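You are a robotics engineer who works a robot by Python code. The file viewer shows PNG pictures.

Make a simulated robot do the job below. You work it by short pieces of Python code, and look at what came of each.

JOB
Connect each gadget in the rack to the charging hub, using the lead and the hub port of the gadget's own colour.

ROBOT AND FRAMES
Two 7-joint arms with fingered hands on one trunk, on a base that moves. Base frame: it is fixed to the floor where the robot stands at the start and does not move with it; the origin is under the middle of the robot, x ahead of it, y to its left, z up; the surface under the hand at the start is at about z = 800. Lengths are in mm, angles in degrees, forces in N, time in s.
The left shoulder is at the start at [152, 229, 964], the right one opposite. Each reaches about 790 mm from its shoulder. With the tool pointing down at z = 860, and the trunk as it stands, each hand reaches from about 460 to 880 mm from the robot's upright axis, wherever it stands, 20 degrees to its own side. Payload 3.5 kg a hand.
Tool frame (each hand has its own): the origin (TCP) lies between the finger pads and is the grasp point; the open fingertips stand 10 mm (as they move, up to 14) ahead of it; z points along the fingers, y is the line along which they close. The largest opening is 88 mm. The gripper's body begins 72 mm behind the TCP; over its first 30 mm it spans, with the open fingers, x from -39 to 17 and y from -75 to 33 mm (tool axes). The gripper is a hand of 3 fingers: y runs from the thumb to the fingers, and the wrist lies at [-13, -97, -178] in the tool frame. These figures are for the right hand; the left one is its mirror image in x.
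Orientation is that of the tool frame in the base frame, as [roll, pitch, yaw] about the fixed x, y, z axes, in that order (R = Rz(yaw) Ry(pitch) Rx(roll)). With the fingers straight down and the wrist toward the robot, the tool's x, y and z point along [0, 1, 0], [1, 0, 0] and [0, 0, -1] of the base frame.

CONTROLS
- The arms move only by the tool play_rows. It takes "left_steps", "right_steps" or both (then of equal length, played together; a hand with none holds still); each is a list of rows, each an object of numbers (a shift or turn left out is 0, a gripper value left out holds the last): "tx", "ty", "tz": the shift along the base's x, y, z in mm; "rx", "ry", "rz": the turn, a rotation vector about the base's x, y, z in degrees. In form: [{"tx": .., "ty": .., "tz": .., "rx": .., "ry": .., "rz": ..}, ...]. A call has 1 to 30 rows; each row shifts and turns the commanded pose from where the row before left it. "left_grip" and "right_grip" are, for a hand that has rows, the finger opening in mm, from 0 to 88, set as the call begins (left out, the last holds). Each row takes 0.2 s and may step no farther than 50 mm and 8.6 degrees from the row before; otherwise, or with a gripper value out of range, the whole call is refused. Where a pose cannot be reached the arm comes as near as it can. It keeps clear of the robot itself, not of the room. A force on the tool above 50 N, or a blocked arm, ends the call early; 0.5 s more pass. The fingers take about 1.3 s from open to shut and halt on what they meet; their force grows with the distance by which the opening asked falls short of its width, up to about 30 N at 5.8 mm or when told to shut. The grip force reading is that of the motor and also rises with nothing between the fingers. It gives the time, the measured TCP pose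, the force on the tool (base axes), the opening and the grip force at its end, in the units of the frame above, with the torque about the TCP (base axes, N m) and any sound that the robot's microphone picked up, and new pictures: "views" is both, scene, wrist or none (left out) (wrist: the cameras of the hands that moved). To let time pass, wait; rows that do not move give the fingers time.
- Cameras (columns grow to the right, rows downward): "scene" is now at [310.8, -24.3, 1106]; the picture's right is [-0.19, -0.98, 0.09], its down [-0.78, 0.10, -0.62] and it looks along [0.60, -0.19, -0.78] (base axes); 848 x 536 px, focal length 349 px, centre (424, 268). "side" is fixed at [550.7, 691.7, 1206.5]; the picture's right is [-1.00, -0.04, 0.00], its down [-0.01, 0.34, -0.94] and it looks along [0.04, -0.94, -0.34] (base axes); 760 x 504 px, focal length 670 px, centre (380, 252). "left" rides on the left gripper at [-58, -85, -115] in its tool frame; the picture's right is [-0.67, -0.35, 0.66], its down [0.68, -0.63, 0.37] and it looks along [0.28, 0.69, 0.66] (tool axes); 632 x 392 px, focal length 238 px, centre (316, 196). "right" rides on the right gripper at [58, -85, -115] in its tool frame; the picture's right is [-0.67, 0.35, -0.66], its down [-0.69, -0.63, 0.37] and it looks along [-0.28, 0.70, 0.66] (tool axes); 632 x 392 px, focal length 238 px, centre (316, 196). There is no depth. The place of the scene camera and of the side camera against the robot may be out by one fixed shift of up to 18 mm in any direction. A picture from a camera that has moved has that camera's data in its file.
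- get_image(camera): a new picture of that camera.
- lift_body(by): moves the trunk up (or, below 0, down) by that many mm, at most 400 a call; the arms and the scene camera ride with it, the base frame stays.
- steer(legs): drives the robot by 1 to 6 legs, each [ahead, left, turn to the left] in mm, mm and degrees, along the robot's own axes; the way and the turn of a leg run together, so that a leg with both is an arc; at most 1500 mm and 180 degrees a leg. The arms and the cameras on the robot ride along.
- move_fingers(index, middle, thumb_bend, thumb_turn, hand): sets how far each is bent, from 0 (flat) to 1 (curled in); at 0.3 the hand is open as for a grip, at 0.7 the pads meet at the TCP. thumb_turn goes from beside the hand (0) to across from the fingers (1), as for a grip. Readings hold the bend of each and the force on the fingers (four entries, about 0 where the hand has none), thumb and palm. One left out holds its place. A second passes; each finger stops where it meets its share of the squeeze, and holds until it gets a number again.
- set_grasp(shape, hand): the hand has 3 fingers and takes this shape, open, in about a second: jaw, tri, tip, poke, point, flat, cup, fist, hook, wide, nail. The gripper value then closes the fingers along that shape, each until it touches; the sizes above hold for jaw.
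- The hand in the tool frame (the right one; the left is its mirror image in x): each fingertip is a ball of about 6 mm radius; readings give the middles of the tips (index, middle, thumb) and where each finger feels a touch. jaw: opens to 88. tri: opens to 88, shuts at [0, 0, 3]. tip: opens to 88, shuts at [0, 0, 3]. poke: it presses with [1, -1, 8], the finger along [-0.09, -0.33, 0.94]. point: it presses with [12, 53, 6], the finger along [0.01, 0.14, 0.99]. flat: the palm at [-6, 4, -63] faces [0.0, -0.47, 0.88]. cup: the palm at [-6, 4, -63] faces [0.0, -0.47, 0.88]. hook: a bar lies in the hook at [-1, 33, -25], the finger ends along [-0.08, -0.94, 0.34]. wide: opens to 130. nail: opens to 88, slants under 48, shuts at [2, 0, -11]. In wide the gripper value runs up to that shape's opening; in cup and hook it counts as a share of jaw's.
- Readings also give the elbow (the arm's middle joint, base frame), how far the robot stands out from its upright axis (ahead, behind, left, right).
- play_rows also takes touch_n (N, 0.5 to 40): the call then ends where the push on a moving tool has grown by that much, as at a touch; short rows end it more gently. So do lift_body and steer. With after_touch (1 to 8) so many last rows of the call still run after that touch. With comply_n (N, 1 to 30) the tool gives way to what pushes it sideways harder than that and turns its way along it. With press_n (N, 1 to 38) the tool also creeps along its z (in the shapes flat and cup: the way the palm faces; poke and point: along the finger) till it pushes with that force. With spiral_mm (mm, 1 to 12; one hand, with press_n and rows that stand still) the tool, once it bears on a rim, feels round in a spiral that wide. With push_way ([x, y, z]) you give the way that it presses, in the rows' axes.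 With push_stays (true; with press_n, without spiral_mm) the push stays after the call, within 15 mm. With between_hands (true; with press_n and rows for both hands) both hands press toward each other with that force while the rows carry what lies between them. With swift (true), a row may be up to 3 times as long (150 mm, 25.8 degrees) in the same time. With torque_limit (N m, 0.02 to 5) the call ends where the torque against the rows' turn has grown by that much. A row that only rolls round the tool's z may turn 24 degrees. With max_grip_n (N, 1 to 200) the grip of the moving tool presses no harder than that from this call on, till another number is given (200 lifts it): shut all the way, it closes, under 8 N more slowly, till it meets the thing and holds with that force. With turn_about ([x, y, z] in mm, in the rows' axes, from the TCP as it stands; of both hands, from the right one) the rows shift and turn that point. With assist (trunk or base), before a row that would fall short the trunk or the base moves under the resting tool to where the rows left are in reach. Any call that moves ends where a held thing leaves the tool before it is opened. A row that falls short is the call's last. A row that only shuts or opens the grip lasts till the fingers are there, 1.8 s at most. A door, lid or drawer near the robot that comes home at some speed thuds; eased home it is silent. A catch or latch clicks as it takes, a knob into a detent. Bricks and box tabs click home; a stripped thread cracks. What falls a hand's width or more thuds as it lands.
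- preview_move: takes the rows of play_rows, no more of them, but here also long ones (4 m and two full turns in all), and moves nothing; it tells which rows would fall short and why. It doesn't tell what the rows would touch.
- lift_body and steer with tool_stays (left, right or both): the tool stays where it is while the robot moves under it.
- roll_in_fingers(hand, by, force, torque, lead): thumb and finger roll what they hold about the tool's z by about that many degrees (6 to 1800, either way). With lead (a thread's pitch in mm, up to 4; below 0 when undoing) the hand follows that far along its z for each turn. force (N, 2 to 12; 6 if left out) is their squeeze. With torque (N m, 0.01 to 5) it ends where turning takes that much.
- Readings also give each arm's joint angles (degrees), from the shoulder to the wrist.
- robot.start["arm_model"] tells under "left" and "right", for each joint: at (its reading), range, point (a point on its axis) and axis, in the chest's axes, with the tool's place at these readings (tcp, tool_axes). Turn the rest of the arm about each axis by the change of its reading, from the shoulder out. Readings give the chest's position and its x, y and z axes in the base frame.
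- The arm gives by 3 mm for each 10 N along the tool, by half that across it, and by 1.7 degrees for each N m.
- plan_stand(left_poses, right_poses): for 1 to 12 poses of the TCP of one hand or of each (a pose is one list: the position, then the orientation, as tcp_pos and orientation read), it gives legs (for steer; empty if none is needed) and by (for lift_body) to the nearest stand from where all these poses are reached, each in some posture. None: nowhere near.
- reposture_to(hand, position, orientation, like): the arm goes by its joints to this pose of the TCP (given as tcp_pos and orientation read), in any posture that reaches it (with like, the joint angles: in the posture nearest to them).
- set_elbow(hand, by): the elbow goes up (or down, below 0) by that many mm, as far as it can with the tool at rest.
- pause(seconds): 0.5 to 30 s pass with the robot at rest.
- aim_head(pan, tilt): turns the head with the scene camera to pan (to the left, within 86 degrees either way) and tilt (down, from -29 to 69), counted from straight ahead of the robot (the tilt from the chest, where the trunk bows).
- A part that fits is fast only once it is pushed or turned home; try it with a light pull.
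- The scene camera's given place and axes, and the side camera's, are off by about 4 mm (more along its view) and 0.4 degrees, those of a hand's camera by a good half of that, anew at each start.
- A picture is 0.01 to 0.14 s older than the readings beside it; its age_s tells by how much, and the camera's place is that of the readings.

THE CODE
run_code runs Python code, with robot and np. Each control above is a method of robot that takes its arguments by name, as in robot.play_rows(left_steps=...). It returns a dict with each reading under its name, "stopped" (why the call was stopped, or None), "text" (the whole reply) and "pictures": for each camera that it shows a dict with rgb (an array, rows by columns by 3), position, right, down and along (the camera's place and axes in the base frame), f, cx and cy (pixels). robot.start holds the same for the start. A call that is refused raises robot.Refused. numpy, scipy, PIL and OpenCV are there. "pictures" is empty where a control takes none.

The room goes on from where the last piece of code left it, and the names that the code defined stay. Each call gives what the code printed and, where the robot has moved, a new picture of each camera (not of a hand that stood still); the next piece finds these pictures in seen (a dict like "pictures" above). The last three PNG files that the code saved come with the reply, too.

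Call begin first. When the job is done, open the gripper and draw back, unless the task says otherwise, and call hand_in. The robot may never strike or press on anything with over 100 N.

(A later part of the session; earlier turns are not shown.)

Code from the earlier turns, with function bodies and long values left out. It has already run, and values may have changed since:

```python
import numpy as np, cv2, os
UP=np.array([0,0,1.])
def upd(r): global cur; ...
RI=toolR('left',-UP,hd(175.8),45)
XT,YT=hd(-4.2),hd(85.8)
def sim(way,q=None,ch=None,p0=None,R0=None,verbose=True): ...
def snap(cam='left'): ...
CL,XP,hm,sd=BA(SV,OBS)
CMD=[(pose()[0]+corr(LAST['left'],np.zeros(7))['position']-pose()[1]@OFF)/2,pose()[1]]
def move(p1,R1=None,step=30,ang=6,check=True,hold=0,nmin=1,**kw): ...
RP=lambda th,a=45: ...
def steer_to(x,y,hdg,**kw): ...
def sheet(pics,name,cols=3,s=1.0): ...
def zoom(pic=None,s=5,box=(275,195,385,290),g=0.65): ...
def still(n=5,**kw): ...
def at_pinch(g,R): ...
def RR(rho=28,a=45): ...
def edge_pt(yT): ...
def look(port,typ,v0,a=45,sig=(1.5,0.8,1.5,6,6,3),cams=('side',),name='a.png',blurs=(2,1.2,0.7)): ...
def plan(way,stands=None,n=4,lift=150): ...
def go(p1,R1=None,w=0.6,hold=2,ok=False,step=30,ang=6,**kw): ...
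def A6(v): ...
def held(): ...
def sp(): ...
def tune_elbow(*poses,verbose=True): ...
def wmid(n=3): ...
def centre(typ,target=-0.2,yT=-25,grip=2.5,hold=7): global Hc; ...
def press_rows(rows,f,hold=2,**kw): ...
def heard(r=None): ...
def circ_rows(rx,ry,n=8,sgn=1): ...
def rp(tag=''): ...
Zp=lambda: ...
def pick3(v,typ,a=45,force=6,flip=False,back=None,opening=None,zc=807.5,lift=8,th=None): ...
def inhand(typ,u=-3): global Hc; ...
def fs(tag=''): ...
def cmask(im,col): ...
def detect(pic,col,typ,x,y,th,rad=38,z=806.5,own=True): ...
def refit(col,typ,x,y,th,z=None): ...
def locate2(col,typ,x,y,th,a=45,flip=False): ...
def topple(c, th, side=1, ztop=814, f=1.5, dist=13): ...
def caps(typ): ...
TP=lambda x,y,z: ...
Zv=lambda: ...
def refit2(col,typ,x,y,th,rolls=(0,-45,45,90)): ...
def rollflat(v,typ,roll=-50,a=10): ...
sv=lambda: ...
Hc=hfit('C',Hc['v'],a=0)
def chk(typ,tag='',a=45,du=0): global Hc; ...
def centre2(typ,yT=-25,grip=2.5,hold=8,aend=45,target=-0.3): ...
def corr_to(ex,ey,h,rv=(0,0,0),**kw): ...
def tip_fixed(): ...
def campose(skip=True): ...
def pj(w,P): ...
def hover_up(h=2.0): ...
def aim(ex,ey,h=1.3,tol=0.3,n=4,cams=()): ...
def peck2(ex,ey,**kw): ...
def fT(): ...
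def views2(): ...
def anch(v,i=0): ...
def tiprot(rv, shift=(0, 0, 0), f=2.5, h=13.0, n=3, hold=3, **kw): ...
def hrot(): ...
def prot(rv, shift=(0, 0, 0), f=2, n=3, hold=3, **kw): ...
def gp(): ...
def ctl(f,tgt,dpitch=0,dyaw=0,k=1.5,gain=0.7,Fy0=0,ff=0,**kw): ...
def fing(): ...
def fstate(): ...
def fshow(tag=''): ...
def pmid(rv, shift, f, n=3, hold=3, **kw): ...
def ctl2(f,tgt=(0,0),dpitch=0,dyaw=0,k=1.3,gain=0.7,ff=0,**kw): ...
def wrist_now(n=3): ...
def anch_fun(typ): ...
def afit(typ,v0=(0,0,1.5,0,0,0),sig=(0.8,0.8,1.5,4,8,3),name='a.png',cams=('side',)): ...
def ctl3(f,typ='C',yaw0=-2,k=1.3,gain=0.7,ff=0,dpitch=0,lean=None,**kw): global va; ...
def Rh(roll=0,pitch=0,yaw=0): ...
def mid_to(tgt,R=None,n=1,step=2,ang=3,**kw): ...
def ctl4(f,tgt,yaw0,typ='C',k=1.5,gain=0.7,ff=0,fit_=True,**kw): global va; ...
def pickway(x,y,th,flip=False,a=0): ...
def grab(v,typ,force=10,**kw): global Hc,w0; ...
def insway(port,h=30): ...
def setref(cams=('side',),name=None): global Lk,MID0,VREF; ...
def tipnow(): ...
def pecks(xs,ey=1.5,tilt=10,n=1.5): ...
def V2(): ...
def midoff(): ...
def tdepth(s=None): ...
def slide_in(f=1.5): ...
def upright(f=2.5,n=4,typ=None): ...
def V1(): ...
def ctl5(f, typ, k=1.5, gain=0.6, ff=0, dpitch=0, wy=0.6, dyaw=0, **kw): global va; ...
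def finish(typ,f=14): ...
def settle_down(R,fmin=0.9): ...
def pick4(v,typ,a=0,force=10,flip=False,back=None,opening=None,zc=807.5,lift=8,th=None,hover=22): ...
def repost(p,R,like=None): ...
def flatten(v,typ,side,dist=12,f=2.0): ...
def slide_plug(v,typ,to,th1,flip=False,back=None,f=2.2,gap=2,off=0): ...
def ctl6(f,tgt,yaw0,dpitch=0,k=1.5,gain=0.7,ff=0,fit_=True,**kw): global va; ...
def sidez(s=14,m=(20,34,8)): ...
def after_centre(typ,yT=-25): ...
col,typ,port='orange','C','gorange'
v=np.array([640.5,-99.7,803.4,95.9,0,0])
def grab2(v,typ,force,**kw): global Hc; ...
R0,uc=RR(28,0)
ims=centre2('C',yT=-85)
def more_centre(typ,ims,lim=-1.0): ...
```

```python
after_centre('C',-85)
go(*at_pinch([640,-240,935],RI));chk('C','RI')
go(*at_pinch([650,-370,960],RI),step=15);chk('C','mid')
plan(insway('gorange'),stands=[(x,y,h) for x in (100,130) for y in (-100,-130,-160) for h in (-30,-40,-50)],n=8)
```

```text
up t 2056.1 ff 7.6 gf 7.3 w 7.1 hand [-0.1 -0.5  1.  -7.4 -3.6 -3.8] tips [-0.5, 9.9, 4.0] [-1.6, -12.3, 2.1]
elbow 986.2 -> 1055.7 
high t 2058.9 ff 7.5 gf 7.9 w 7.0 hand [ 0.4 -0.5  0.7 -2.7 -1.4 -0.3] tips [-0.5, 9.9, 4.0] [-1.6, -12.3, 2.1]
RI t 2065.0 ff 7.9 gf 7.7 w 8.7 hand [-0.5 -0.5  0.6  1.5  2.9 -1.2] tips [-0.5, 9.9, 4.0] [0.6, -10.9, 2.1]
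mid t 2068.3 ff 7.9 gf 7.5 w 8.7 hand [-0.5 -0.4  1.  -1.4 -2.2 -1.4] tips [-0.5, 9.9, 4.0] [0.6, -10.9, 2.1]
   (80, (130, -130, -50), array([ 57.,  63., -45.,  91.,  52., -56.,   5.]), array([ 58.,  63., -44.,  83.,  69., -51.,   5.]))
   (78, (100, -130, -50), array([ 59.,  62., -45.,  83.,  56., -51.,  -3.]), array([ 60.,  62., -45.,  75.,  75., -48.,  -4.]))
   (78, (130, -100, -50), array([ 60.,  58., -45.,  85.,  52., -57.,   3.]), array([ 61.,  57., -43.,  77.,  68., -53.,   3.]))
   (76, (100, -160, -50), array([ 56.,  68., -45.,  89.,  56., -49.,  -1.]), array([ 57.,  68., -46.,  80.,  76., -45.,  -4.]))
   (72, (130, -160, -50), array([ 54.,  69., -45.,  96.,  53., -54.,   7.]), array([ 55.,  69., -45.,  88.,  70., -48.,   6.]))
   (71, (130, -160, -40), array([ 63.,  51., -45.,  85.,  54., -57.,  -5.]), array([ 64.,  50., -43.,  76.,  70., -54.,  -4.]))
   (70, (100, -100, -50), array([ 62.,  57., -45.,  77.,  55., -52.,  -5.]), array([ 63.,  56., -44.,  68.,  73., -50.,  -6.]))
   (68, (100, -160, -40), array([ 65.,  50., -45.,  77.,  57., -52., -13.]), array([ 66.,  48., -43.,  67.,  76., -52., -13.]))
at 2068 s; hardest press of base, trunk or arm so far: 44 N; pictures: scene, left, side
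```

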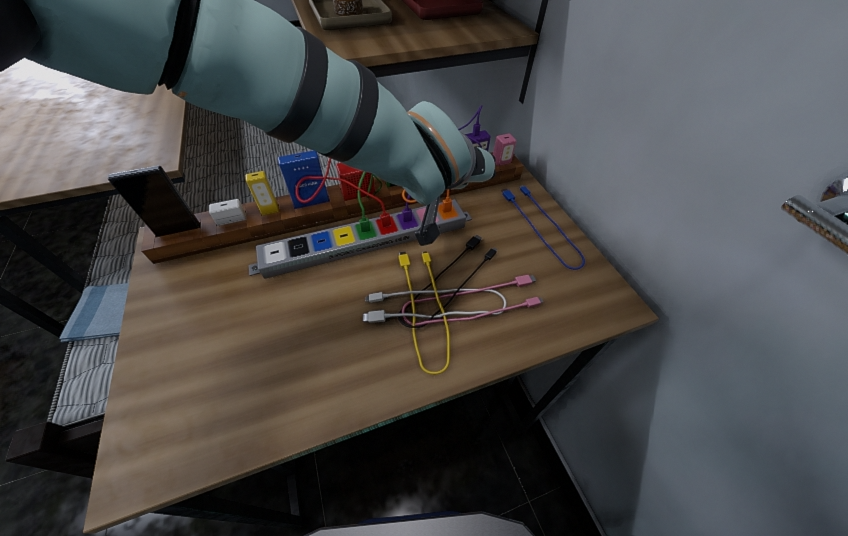

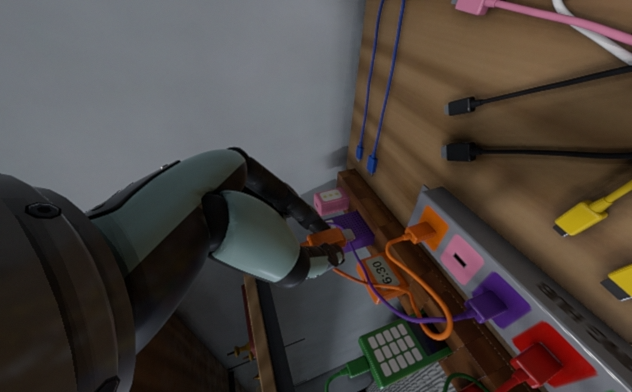

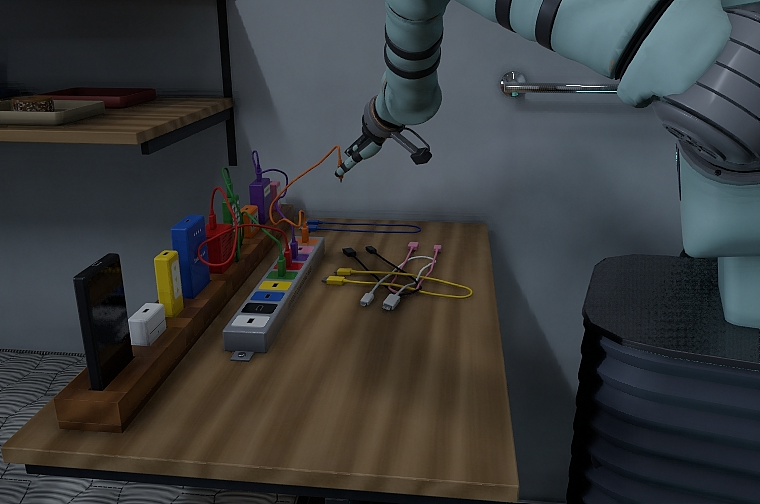

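```python
go(*at_pinch([680,-410,975],RI),step=15)
steer_to(115,-130,-45,tool_stays='left')
tune_elbow(at_pinch(XP[port]+[0,0,30],RI),tuple(CMD))
print(sim([at_pinch([780,-420,965],RI),at_pinch(XP[port]+[0,0,44],RI),at_pinch(XP[port]+[0,0,12],Rh(-6,12,0))]))
go(*at_pinch([790,-421,965],RI),step=12);chk('C','near')
sheet([zoom(snap(),2.4,(200,100,520,392),0.6),zoom(snap('side'),5,(200,110,370,270),0.6)],'a.png',2)
```

```text
steer None [115.3, -134.8, -44.5] [611.0, 258.0, 453.0, 370.0]
elbow: q3 -70 score 60 dz -156 [ 81  68 -68 116  57 -74  37] 1133
   [ 777.9 -419.8  967.1] q [ 81.  66. -69.  94.  59. -54.  16.] err 0.0 elb [ 641.  -30. 1127.] (67.8, 'purple', 'h12')
   [ 816.6 -423.7  926.7] q [ 78.  62. -71.  83.  56. -45.   8.] err 0.0 elb [ 640.  -43. 1106.] (24.2, 'purple', 'h12')
   [ 817.1 -423.5  895.1] q [ 76.  62. -72.  76.  72. -33.  -3.] err 0.1 elb [ 639.  -42. 1099.] (13.0, 'purple', 'h8')
(array([ 76.5,  61.7, -72.4,  76.3,  72.1, -33.3,  -3. ]), np.float64(0.12282507004905632), (13.0, 'purple', 'h8'))
near t 2081.0 ff 7.7 gf 7.9 w 8.6 hand [-0.8 -0.3  1.2 -3.3  1.1 -1.4] tips [-0.5, 9.9, 4.0] [0.6, -10.9, 2.1]
at 2081 s; hardest press of base, trunk or arm so far: 44 N; pictures: scene, right, left, side, a.png
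```

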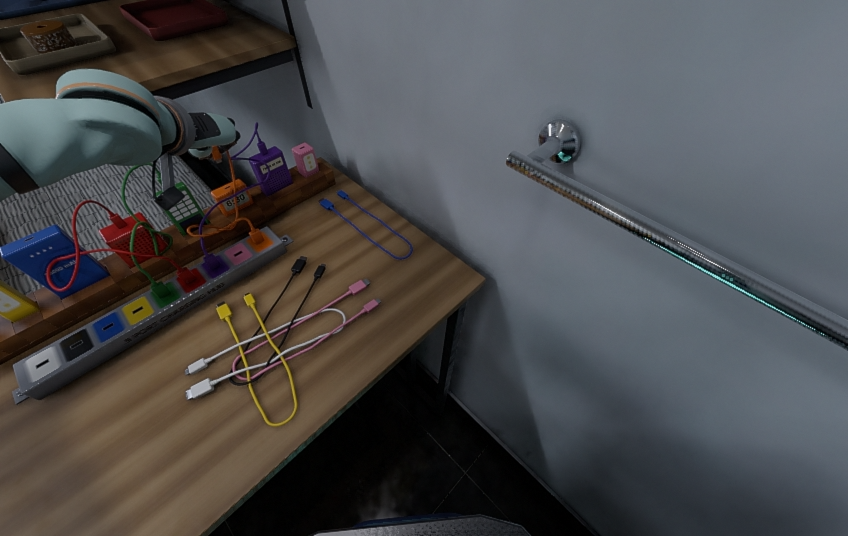

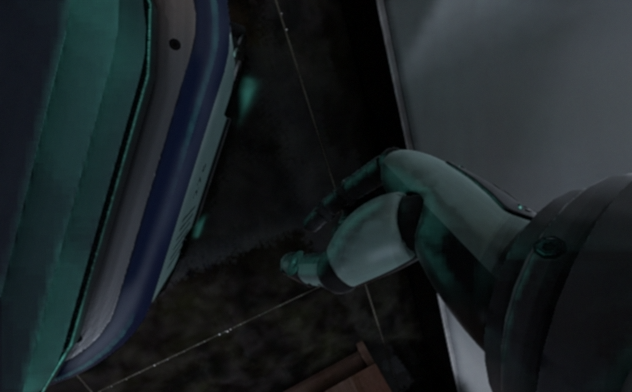

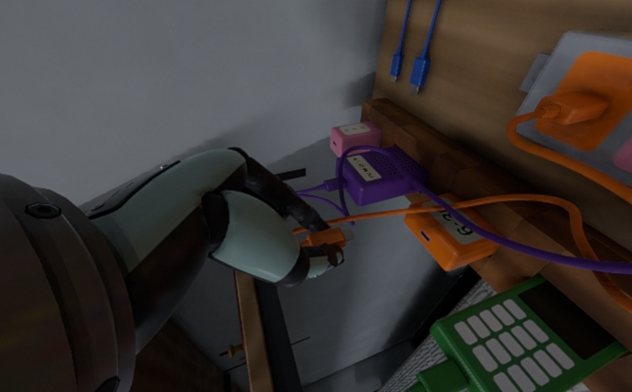

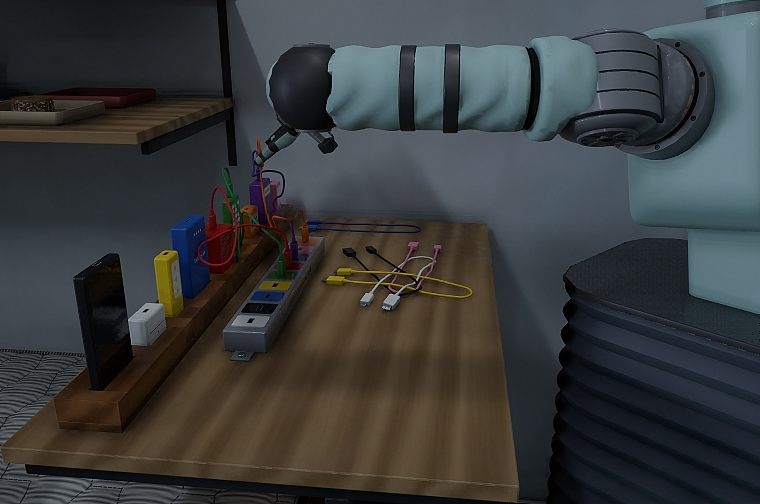

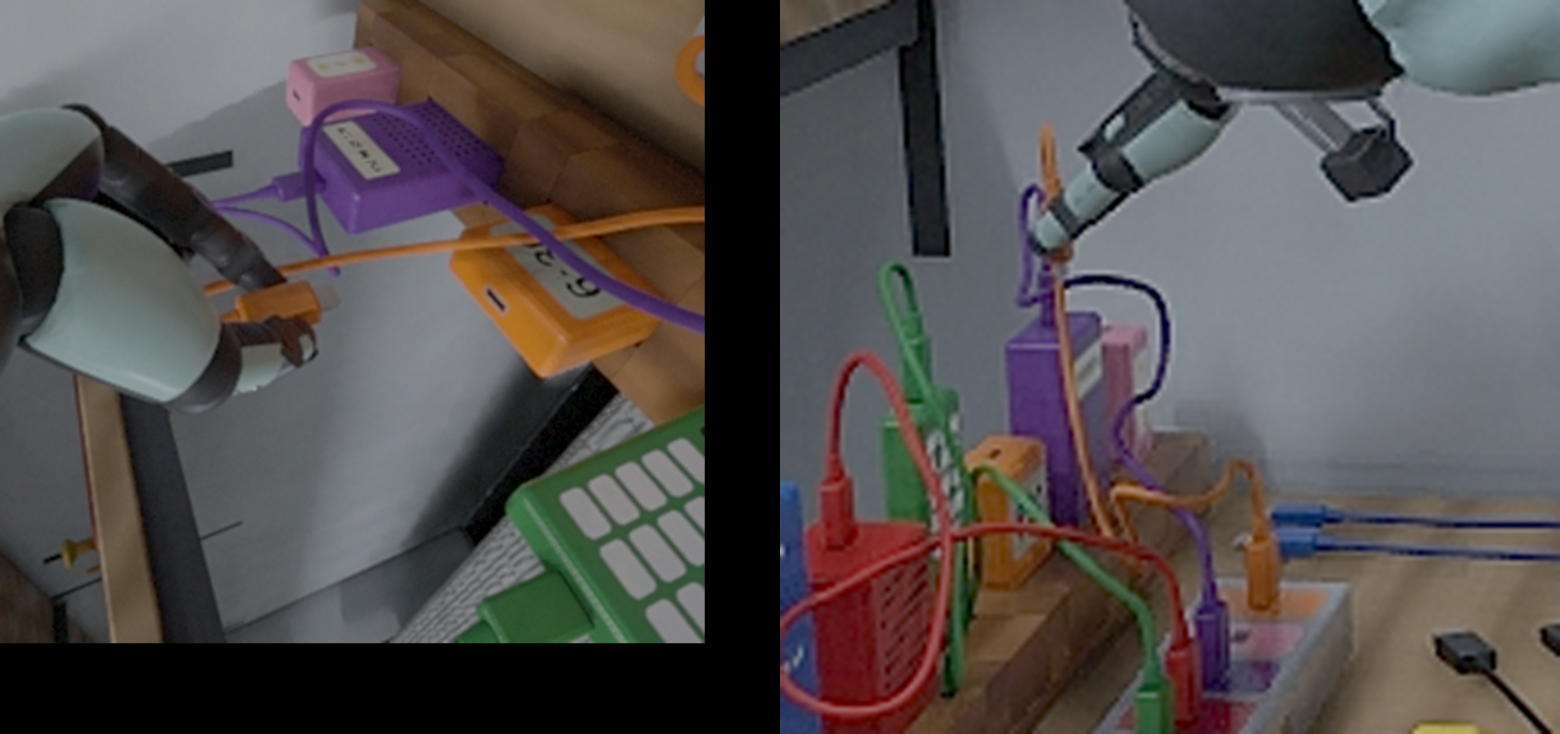

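```python
go(*at_pinch(XP[port]+[0,0,60],RI),step=8);go(*at_pinch(XP[port]+[0,0,40],RI),step=6);chk('C','hover')
Lk=look(port,typ,Hc['v'],sig=(1.5,0.3,1.5,5,6,3),cams=('side',));fshow()
```

```text
hover t 2083.8 ff 8.1 gf 7.8 w 6.0 hand [ 0.1 -0.2 -0.2 -5.6 -2.7 -2.7] tips [-0.2, 8.2, 3.0] [-0.2, -11.8, 2.3]
cam fix [ 0.7 -0.3 -0.1] 2 rms 0.02
hand [-0.  -0.3  0.1 -8.9 -3.6 -3.8] shift [-0.3 -0.1  0.1] | tip-port (x,y,z) [-0.99, -0.24, 22.91] tilt [4.  3.3 8.9] tool-cmd [ 0.5 -0.6  0. ]
 mid [-0.5  0.3 40.2] line y1 r1 gz 40.1 F [ 0.2 -0.2 -0.2] hand [-0. -0. -0.] ff 8.1
at 2084 s; hardest press of base, trunk or arm so far: 44 N; pictures: scene, left, side, a.png
```

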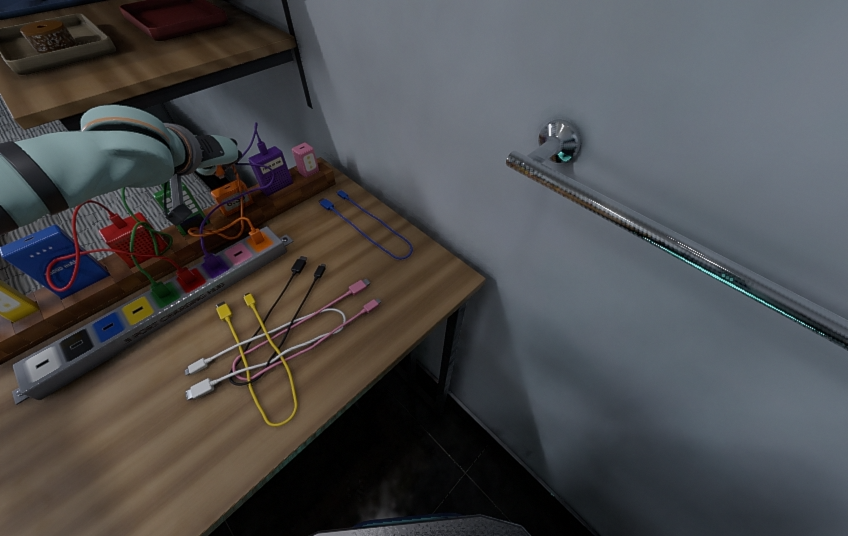

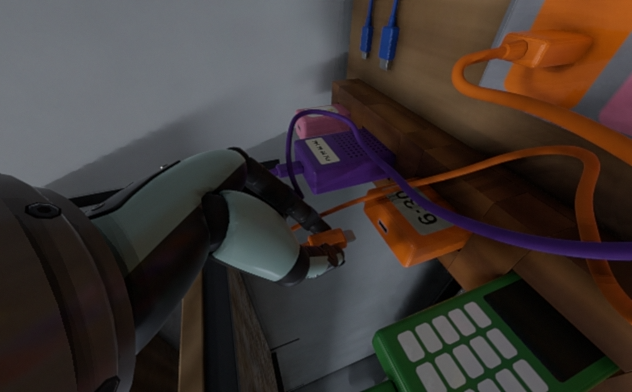

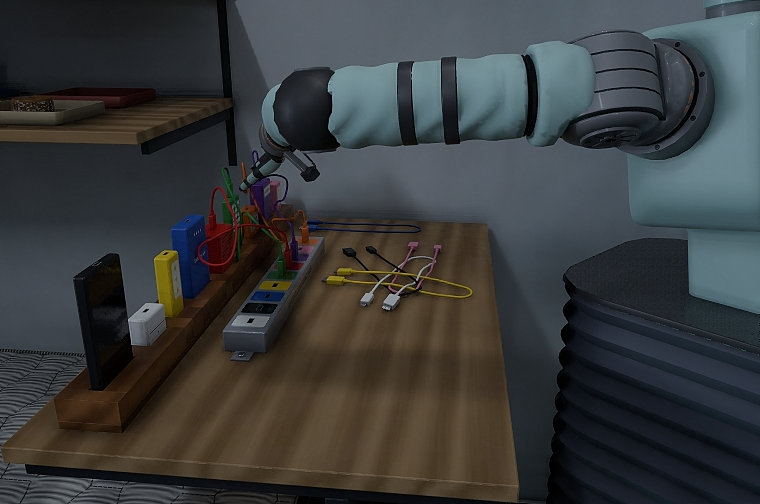

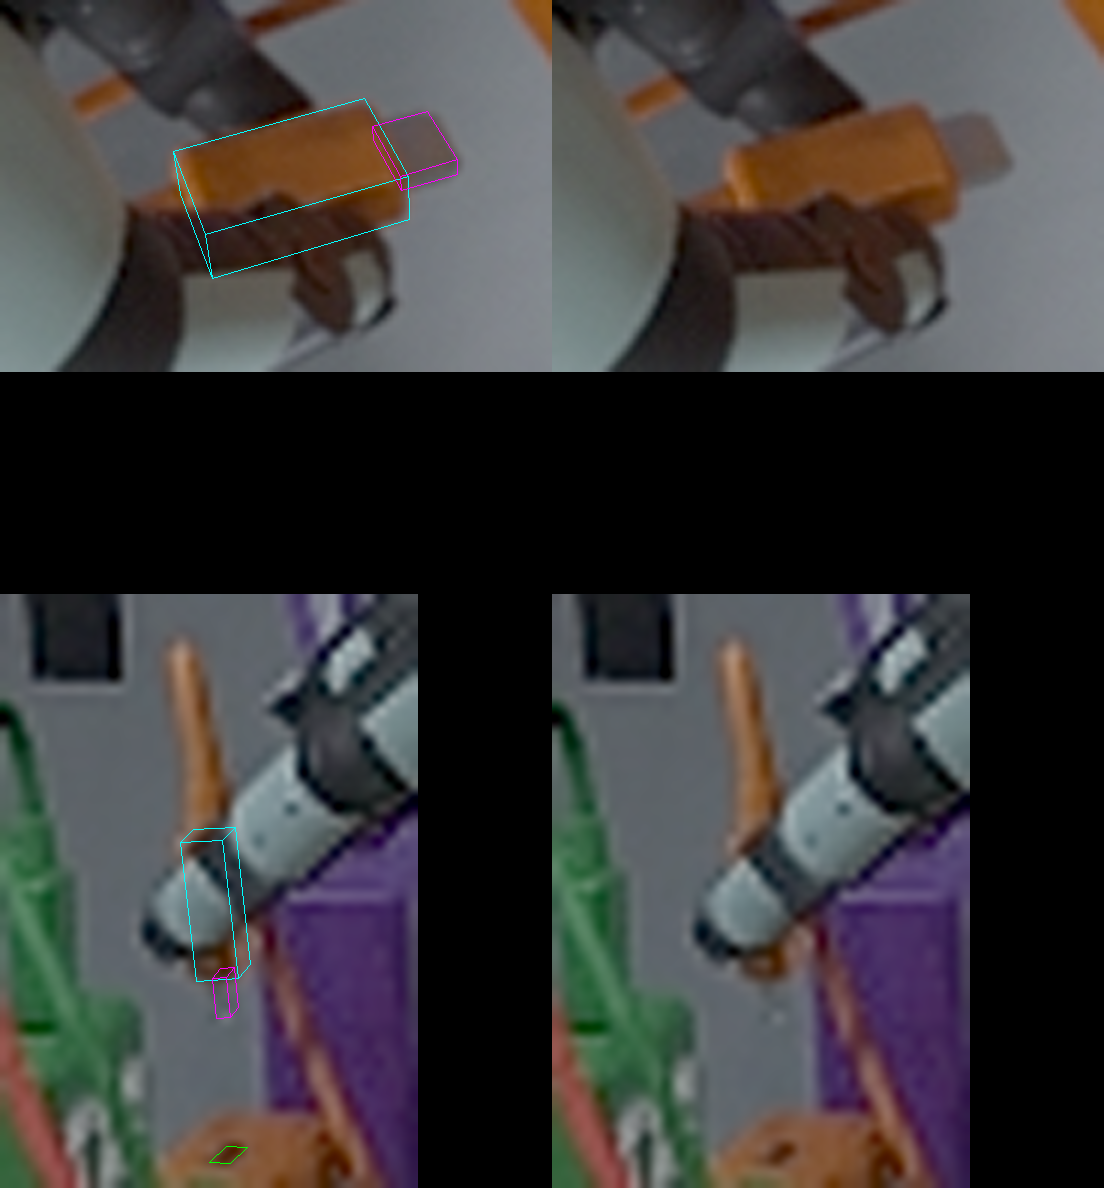

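```python
corr_to(0,0,8,rv=-YT*2);Lk=look(port,typ,Lk['v'],sig=(1.5,0.3,1.5,5,6,3),cams=('side',),name='b.png');setref();fshow();print(tipnow())
corr_to(0,1.5,4,rv=XT*7);ims=[]
ok=pecks([0.6,1.2,0.0,1.8,-0.6]);print(ok)
sheet(ims,'a.png',3)
```

```text
cam fix [-0.2 -0.4  0.4] 1 rms 0.0
hand [ 0.1 -0.2 -0.1 -9.9 -4.3 -4.2] shift [-0.5 -0.2 -0.2] | tip-port (x,y,z) [-1.49, -0.1, 7.58] tilt [ 4.2  2.4 10. ] tool-cmd [-0.8 -0.6 -0.3]
ref e [-2.38, 0.82, 7.94] tilt [4.3 2.4 8.6] hand [-0.2 -1.   0.9 -8.5 -4.3 -4.2]
 mid [-0.7  0.6 24.7] line y2 r1 gz 24.7 F [0.4 0.1 0.3] hand [-0. -2. -0.] ff 8.1  
[-2.1  0.9  7.6]
peck 0.6 air [0.9 0.8 2.4] down [ 1.8  1.5 -0.4] corner -1.1 F [-0.1 -0.2  0.1]
peck 1.2 air [0.8 2.  1.8] down [1.1 3.1 0.5] corner -0.2 F [ 0.2 -0.1 -0.1]
peck 0.0 air [-0.2  1.9  2.1] down [0.1 0.6 0.1] corner -0.6 F [-0.1 -0.2  0.6]
peck 1.8 air [1.9 1.2 1.3] down [1.4 1.  0.5] corner -0.2 F [ 0.3 -0.2  0.5]
peck -0.6 air [0.4 2.2 3.5] down [-0.4  1.4 -0.9] corner -1.6 F [ 0.  -1.1  0.5]
True
at 2115 s; hardest press of base, trunk or arm so far: 44 N; pictures: scene, left, side, b.png, a.png
```

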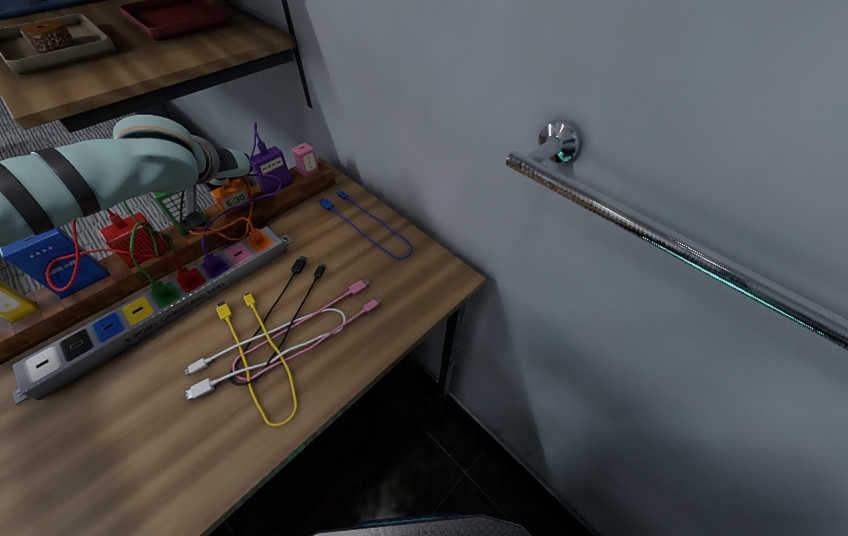

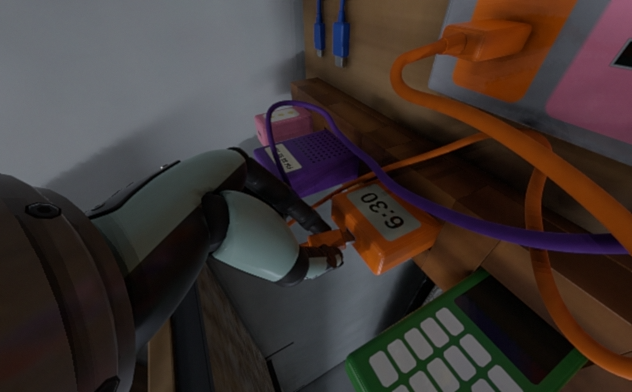

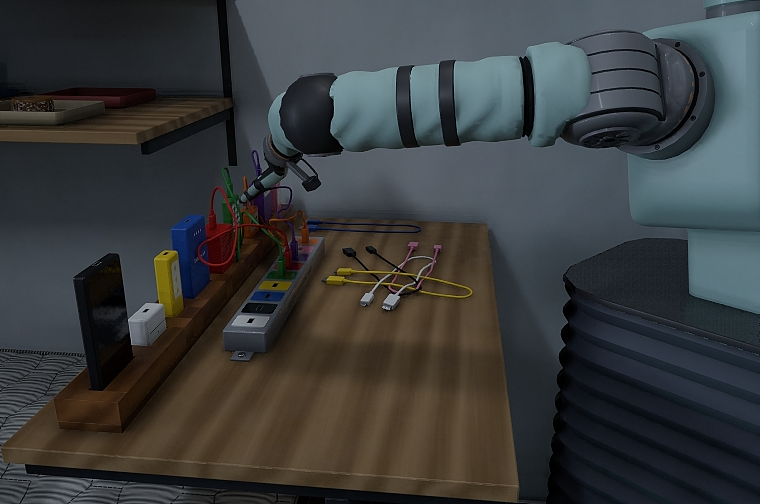

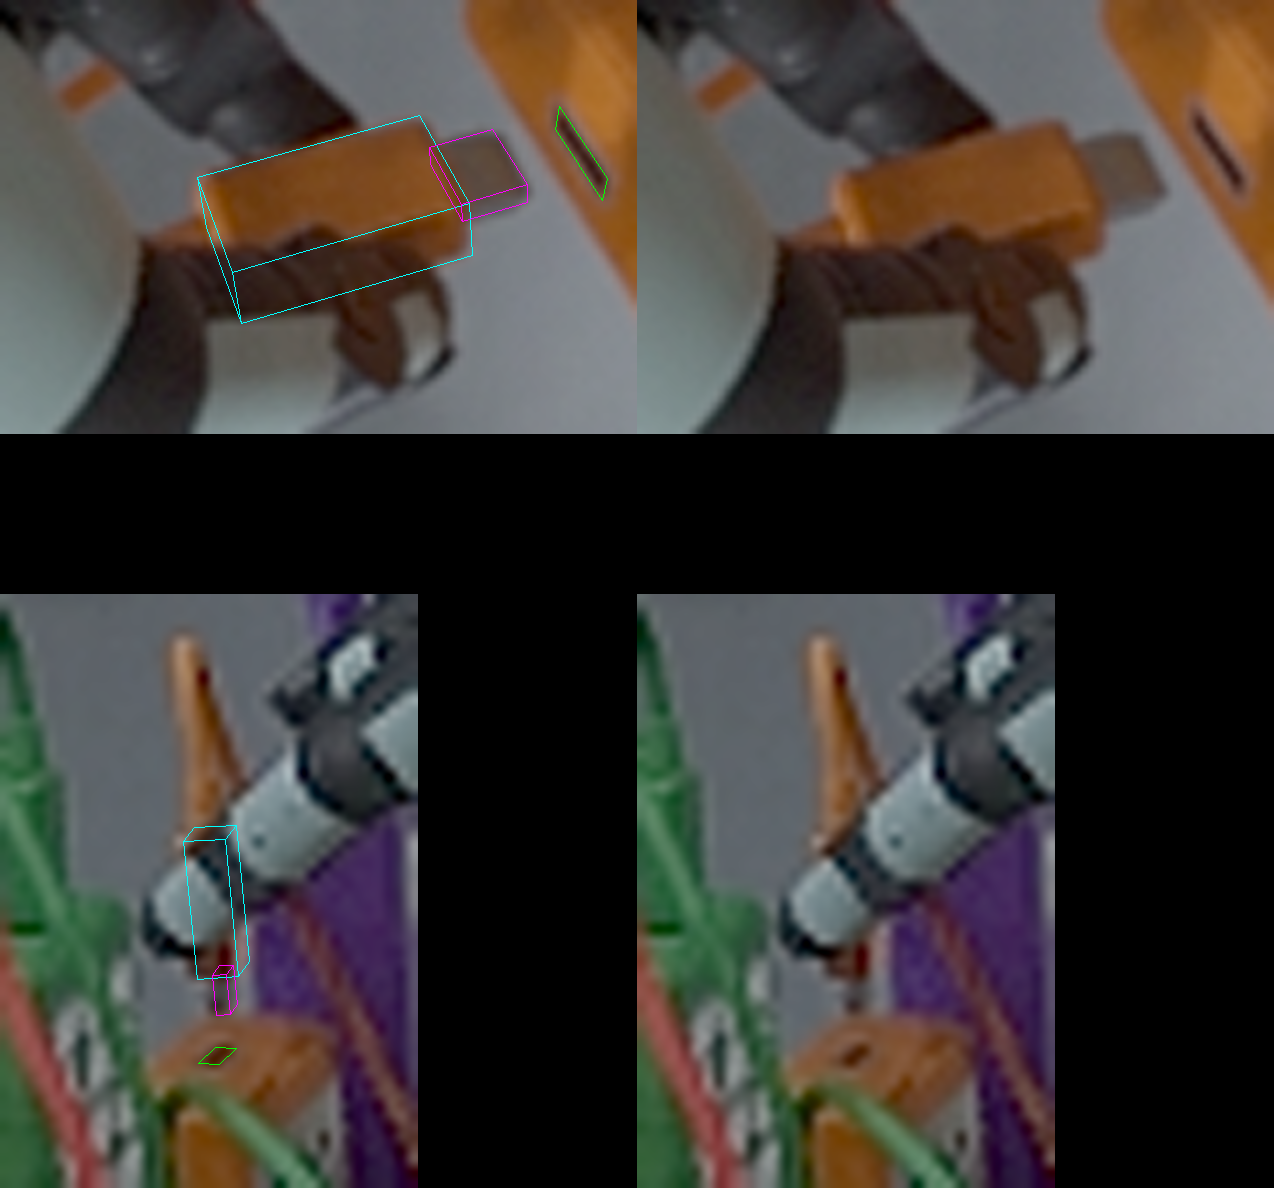

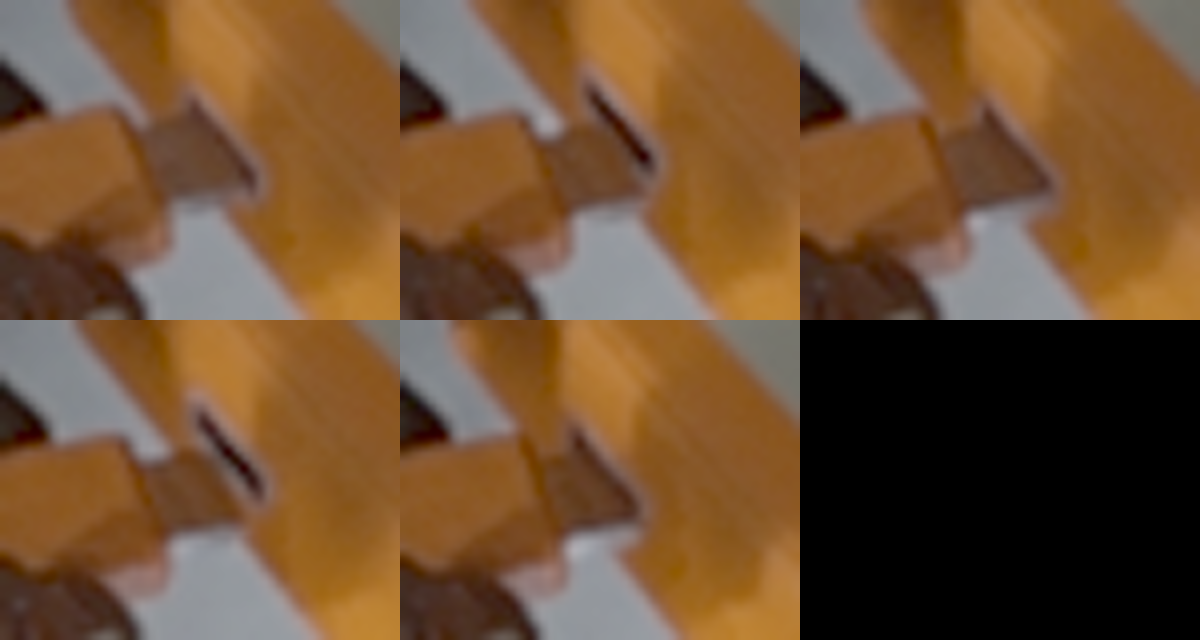

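```python
MO=midoff();print(MO);MO=np.array([0.2,0.9,17.2]);ims=[];slide_in();upright()
va=afit(typ,v0=(0,0,1.5,0,0,0))
sheet(ims,'b.png',4)
```

```text
[ 0.8  0.8 18.1]
slide e [ 0.1  1.3 -2.9] F [0.3 0.5 1.2]
slide e [-0.2  0.3 -1.8] F [0.1 0.5 1.8]
slide e [ 0.1 -0.1 -1.8] F [-0.5  0.8  1.3]
up depth 1.6 mid [ 0.  -1.5 15.6] line y-1 r12 gz 14.0 F [ 0.3 -0.5  2.5] hand [ 3. -2.  3.] ff 8.1  
up depth 1.2 mid [ 0.5 -1.3 16. ] line y-5 r8 gz 14.6 F [0.  0.3 2.6] hand [-1. -2. -0.] ff 8.0  
up depth 1.1 mid [ 1.2  0.4 16.1] line y-8 r7 gz 14.7 F [ 0.3 -0.6  3.1] hand [-3. -2. -3.] ff 8.3  
up depth 0.2 mid [ 0.6  0.3 17. ] line y-5 r4 gz 15.7 F [ 0.3 -0.2  2.6] hand [-4. -2. -0.] ff 8.3  
afit port [ 2.5 -0.2] depth -0.2 tilt [ 3.7 -4.3  0.9] sd [0.3 0.2 0.1 0.8 0.9 1.2]
at 2124 s; hardest press of base, trunk or arm so far: 44 N; pictures: scene, left, side, a.png, b.png
```

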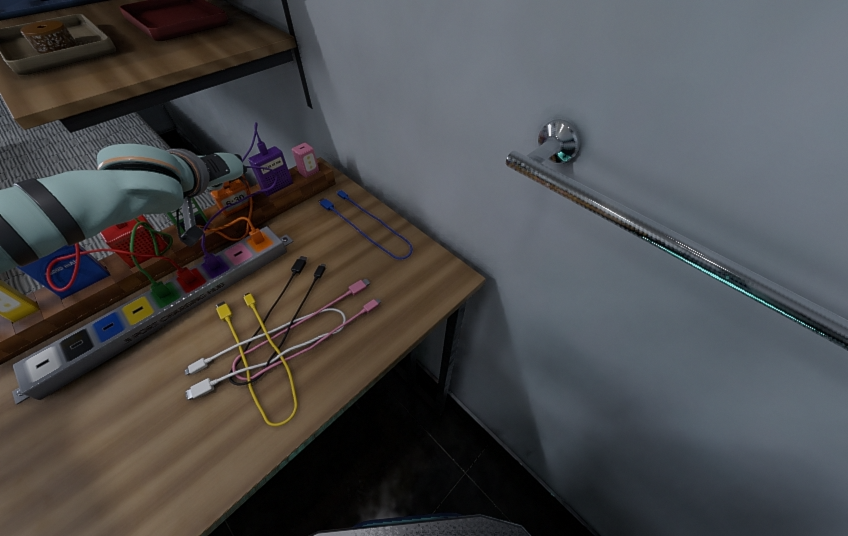

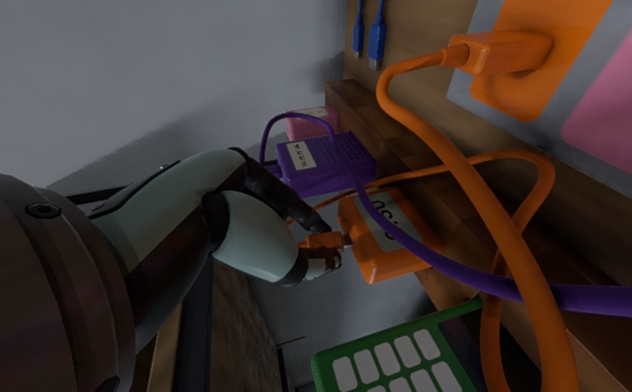

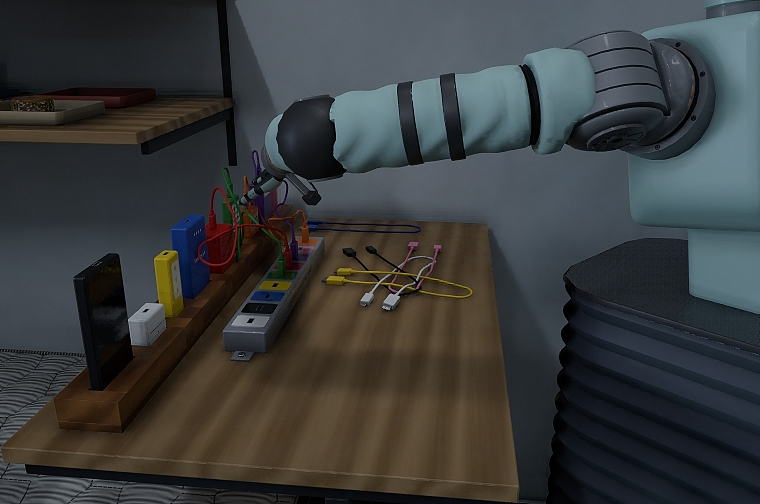

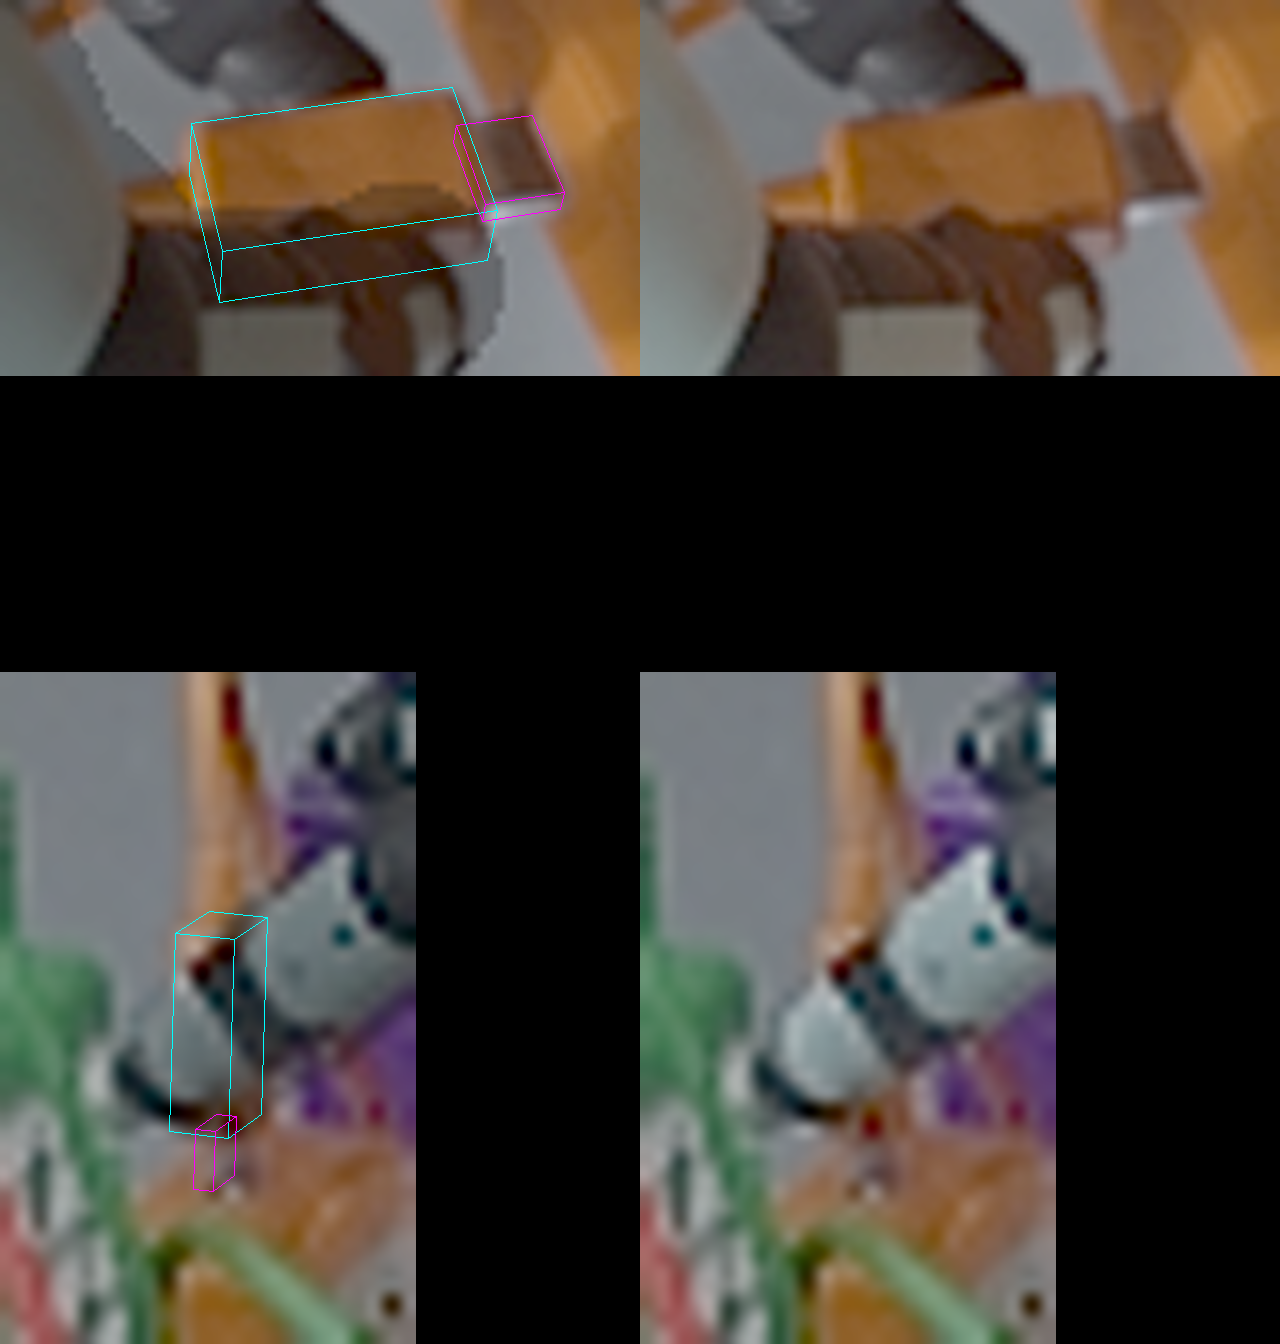

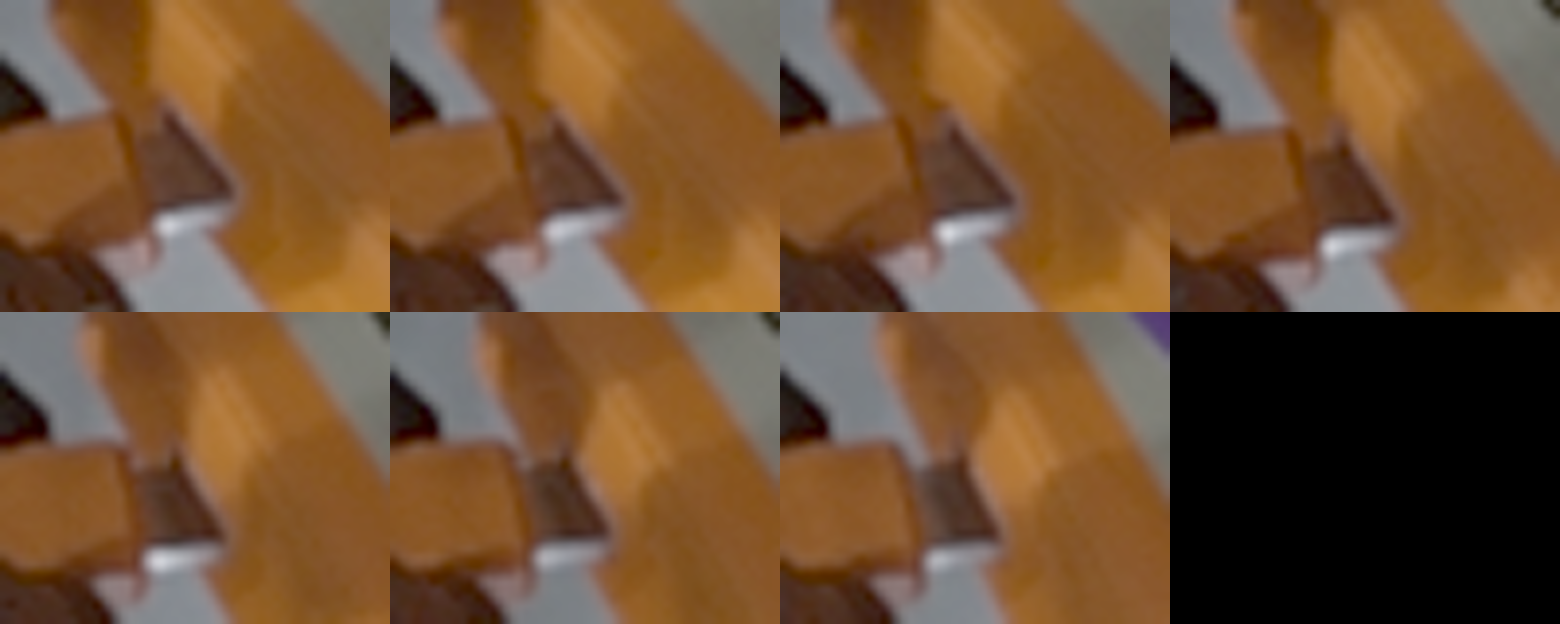

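```python
ims=[]
for i in range(4):
    pmid(UP*(3,-3,3,-3)[i]+XT*(2 if i<2 else 0),-YT*0.9,1.8,n=2,hold=3);fshow('sl');ims+=V2()
    if fT()[1]>1.5: break
sheet(ims,'b.png',4)
```

```text
sl mid [-0.5  0.4 16.8] line y3 r4 gz 15.8 F [-0.3  0.3  0.8] hand [-2. -2.  3.] ff 8.1  
sl mid [-0.4 -1.  16.2] line y-4 r10 gz 14.6 F [0.1 0.5 1.9] hand [-0. -2. -0.] ff 7.9  
sl mid [-1.  -1.9 15.8] line y-1 r10 gz 14.1 F [0.5 1.4 1.5] hand [-0. -2.  3.] ff 7.9  
sl mid [ 0.3 -2.5 15.5] line y-4 r10 gz 13.8 F [0.2 1.3 1.8] hand [-0. -2. -0.] ff 7.8
at 2129 s; hardest press of base, trunk or arm so far: 44 N; pictures: scene, left, side, b.png
```

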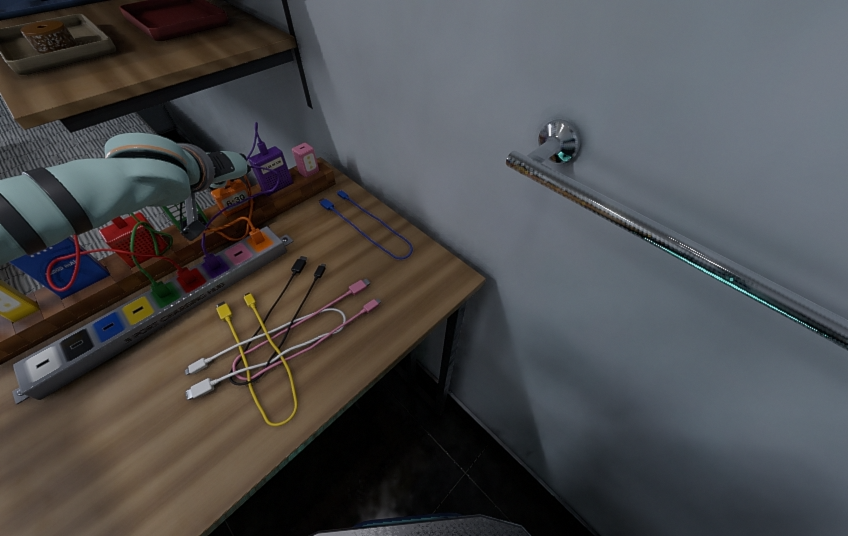

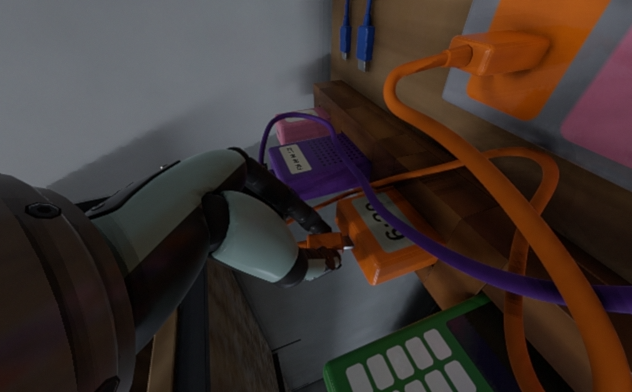

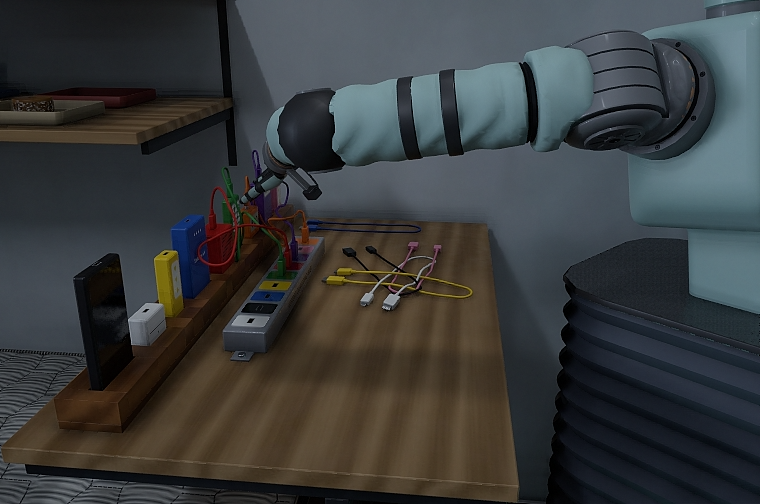

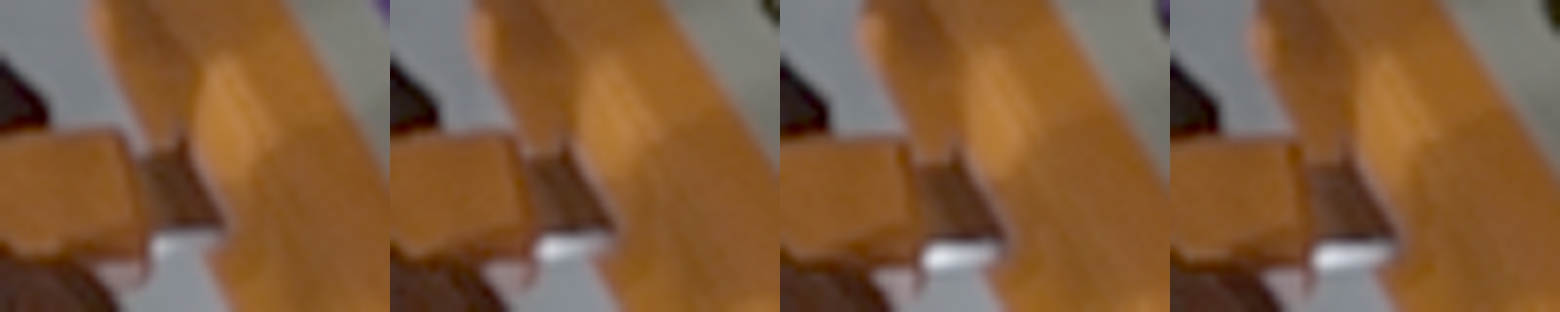

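```python
ims=[]
def sweep(seq,f=2.5,typ='C'):
    global va
    for rx,ry,rz,dx,dy in seq:
        pmid(XT*rx+YT*ry+UP*rz,XT*dx+YT*dy,f,n=3,hold=2);fshow('sw');ims.extend(V2())
        va=afit(typ,v0=np.r_[va[:2]*0.7,va[2],va[3:]*0.5],sig=(1.5,1.5,1.5,5,8,4),name=None)
sweep([(-2,0,-3,0,0.8),(-2,0,-3,0,0.8),(-1,0,-2,0,0.6),(-1,0,0,0,0.6)])
sheet(ims,'b.png',4)
```

```text
sw mid [-0.6 -1.7 16. ] line y-7 r8 gz 14.4 F [0.1 1.  1.6] hand [-2. -2. -3.] ff 7.9  
afit port [0.5 1. ] depth 0.4 tilt [ 7.7 -6.9  0.5] sd [0.3 0.2 0.1 1.  1.1 1. ]
sw mid [-0.3 -1.2 14.9] line y-10 r6 gz 13.4 F [0.5 0.7 2.3] hand [-4. -2. -6.] ff 8.0  
afit port [-1.8  2.4] depth 0.9 tilt [ 5.4 -6.   0.2] sd [0.3 0.2 0.1 1.  1.  1. ]
sw mid [ 0.3 -0.9 16.2] line y-12 r5 gz 14.7 F [0.5 0.4 2. ] hand [-5. -2. -8.] ff 8.2  
afit port [0.9 0.5] depth 0.5 tilt [ 4.2 -4.5 -2.5] sd [0.2 0.2 0.1 0.7 0.7 1.1]
sw mid [-0.   0.2 16.5] line y-12 r4 gz 15.0 F [-0.2 -0.1  2.1] hand [-6. -2. -8.] ff 8.0  
afit port [1.2 0.2] depth 0.3 tilt [ 2.3 -4.2 -4.7] sd [0.2 0.2 0.1 0.8 0.8 1.1]
at 2134 s; hardest press of base, trunk or arm so far: 44 N; pictures: scene, left, side, b.png
```

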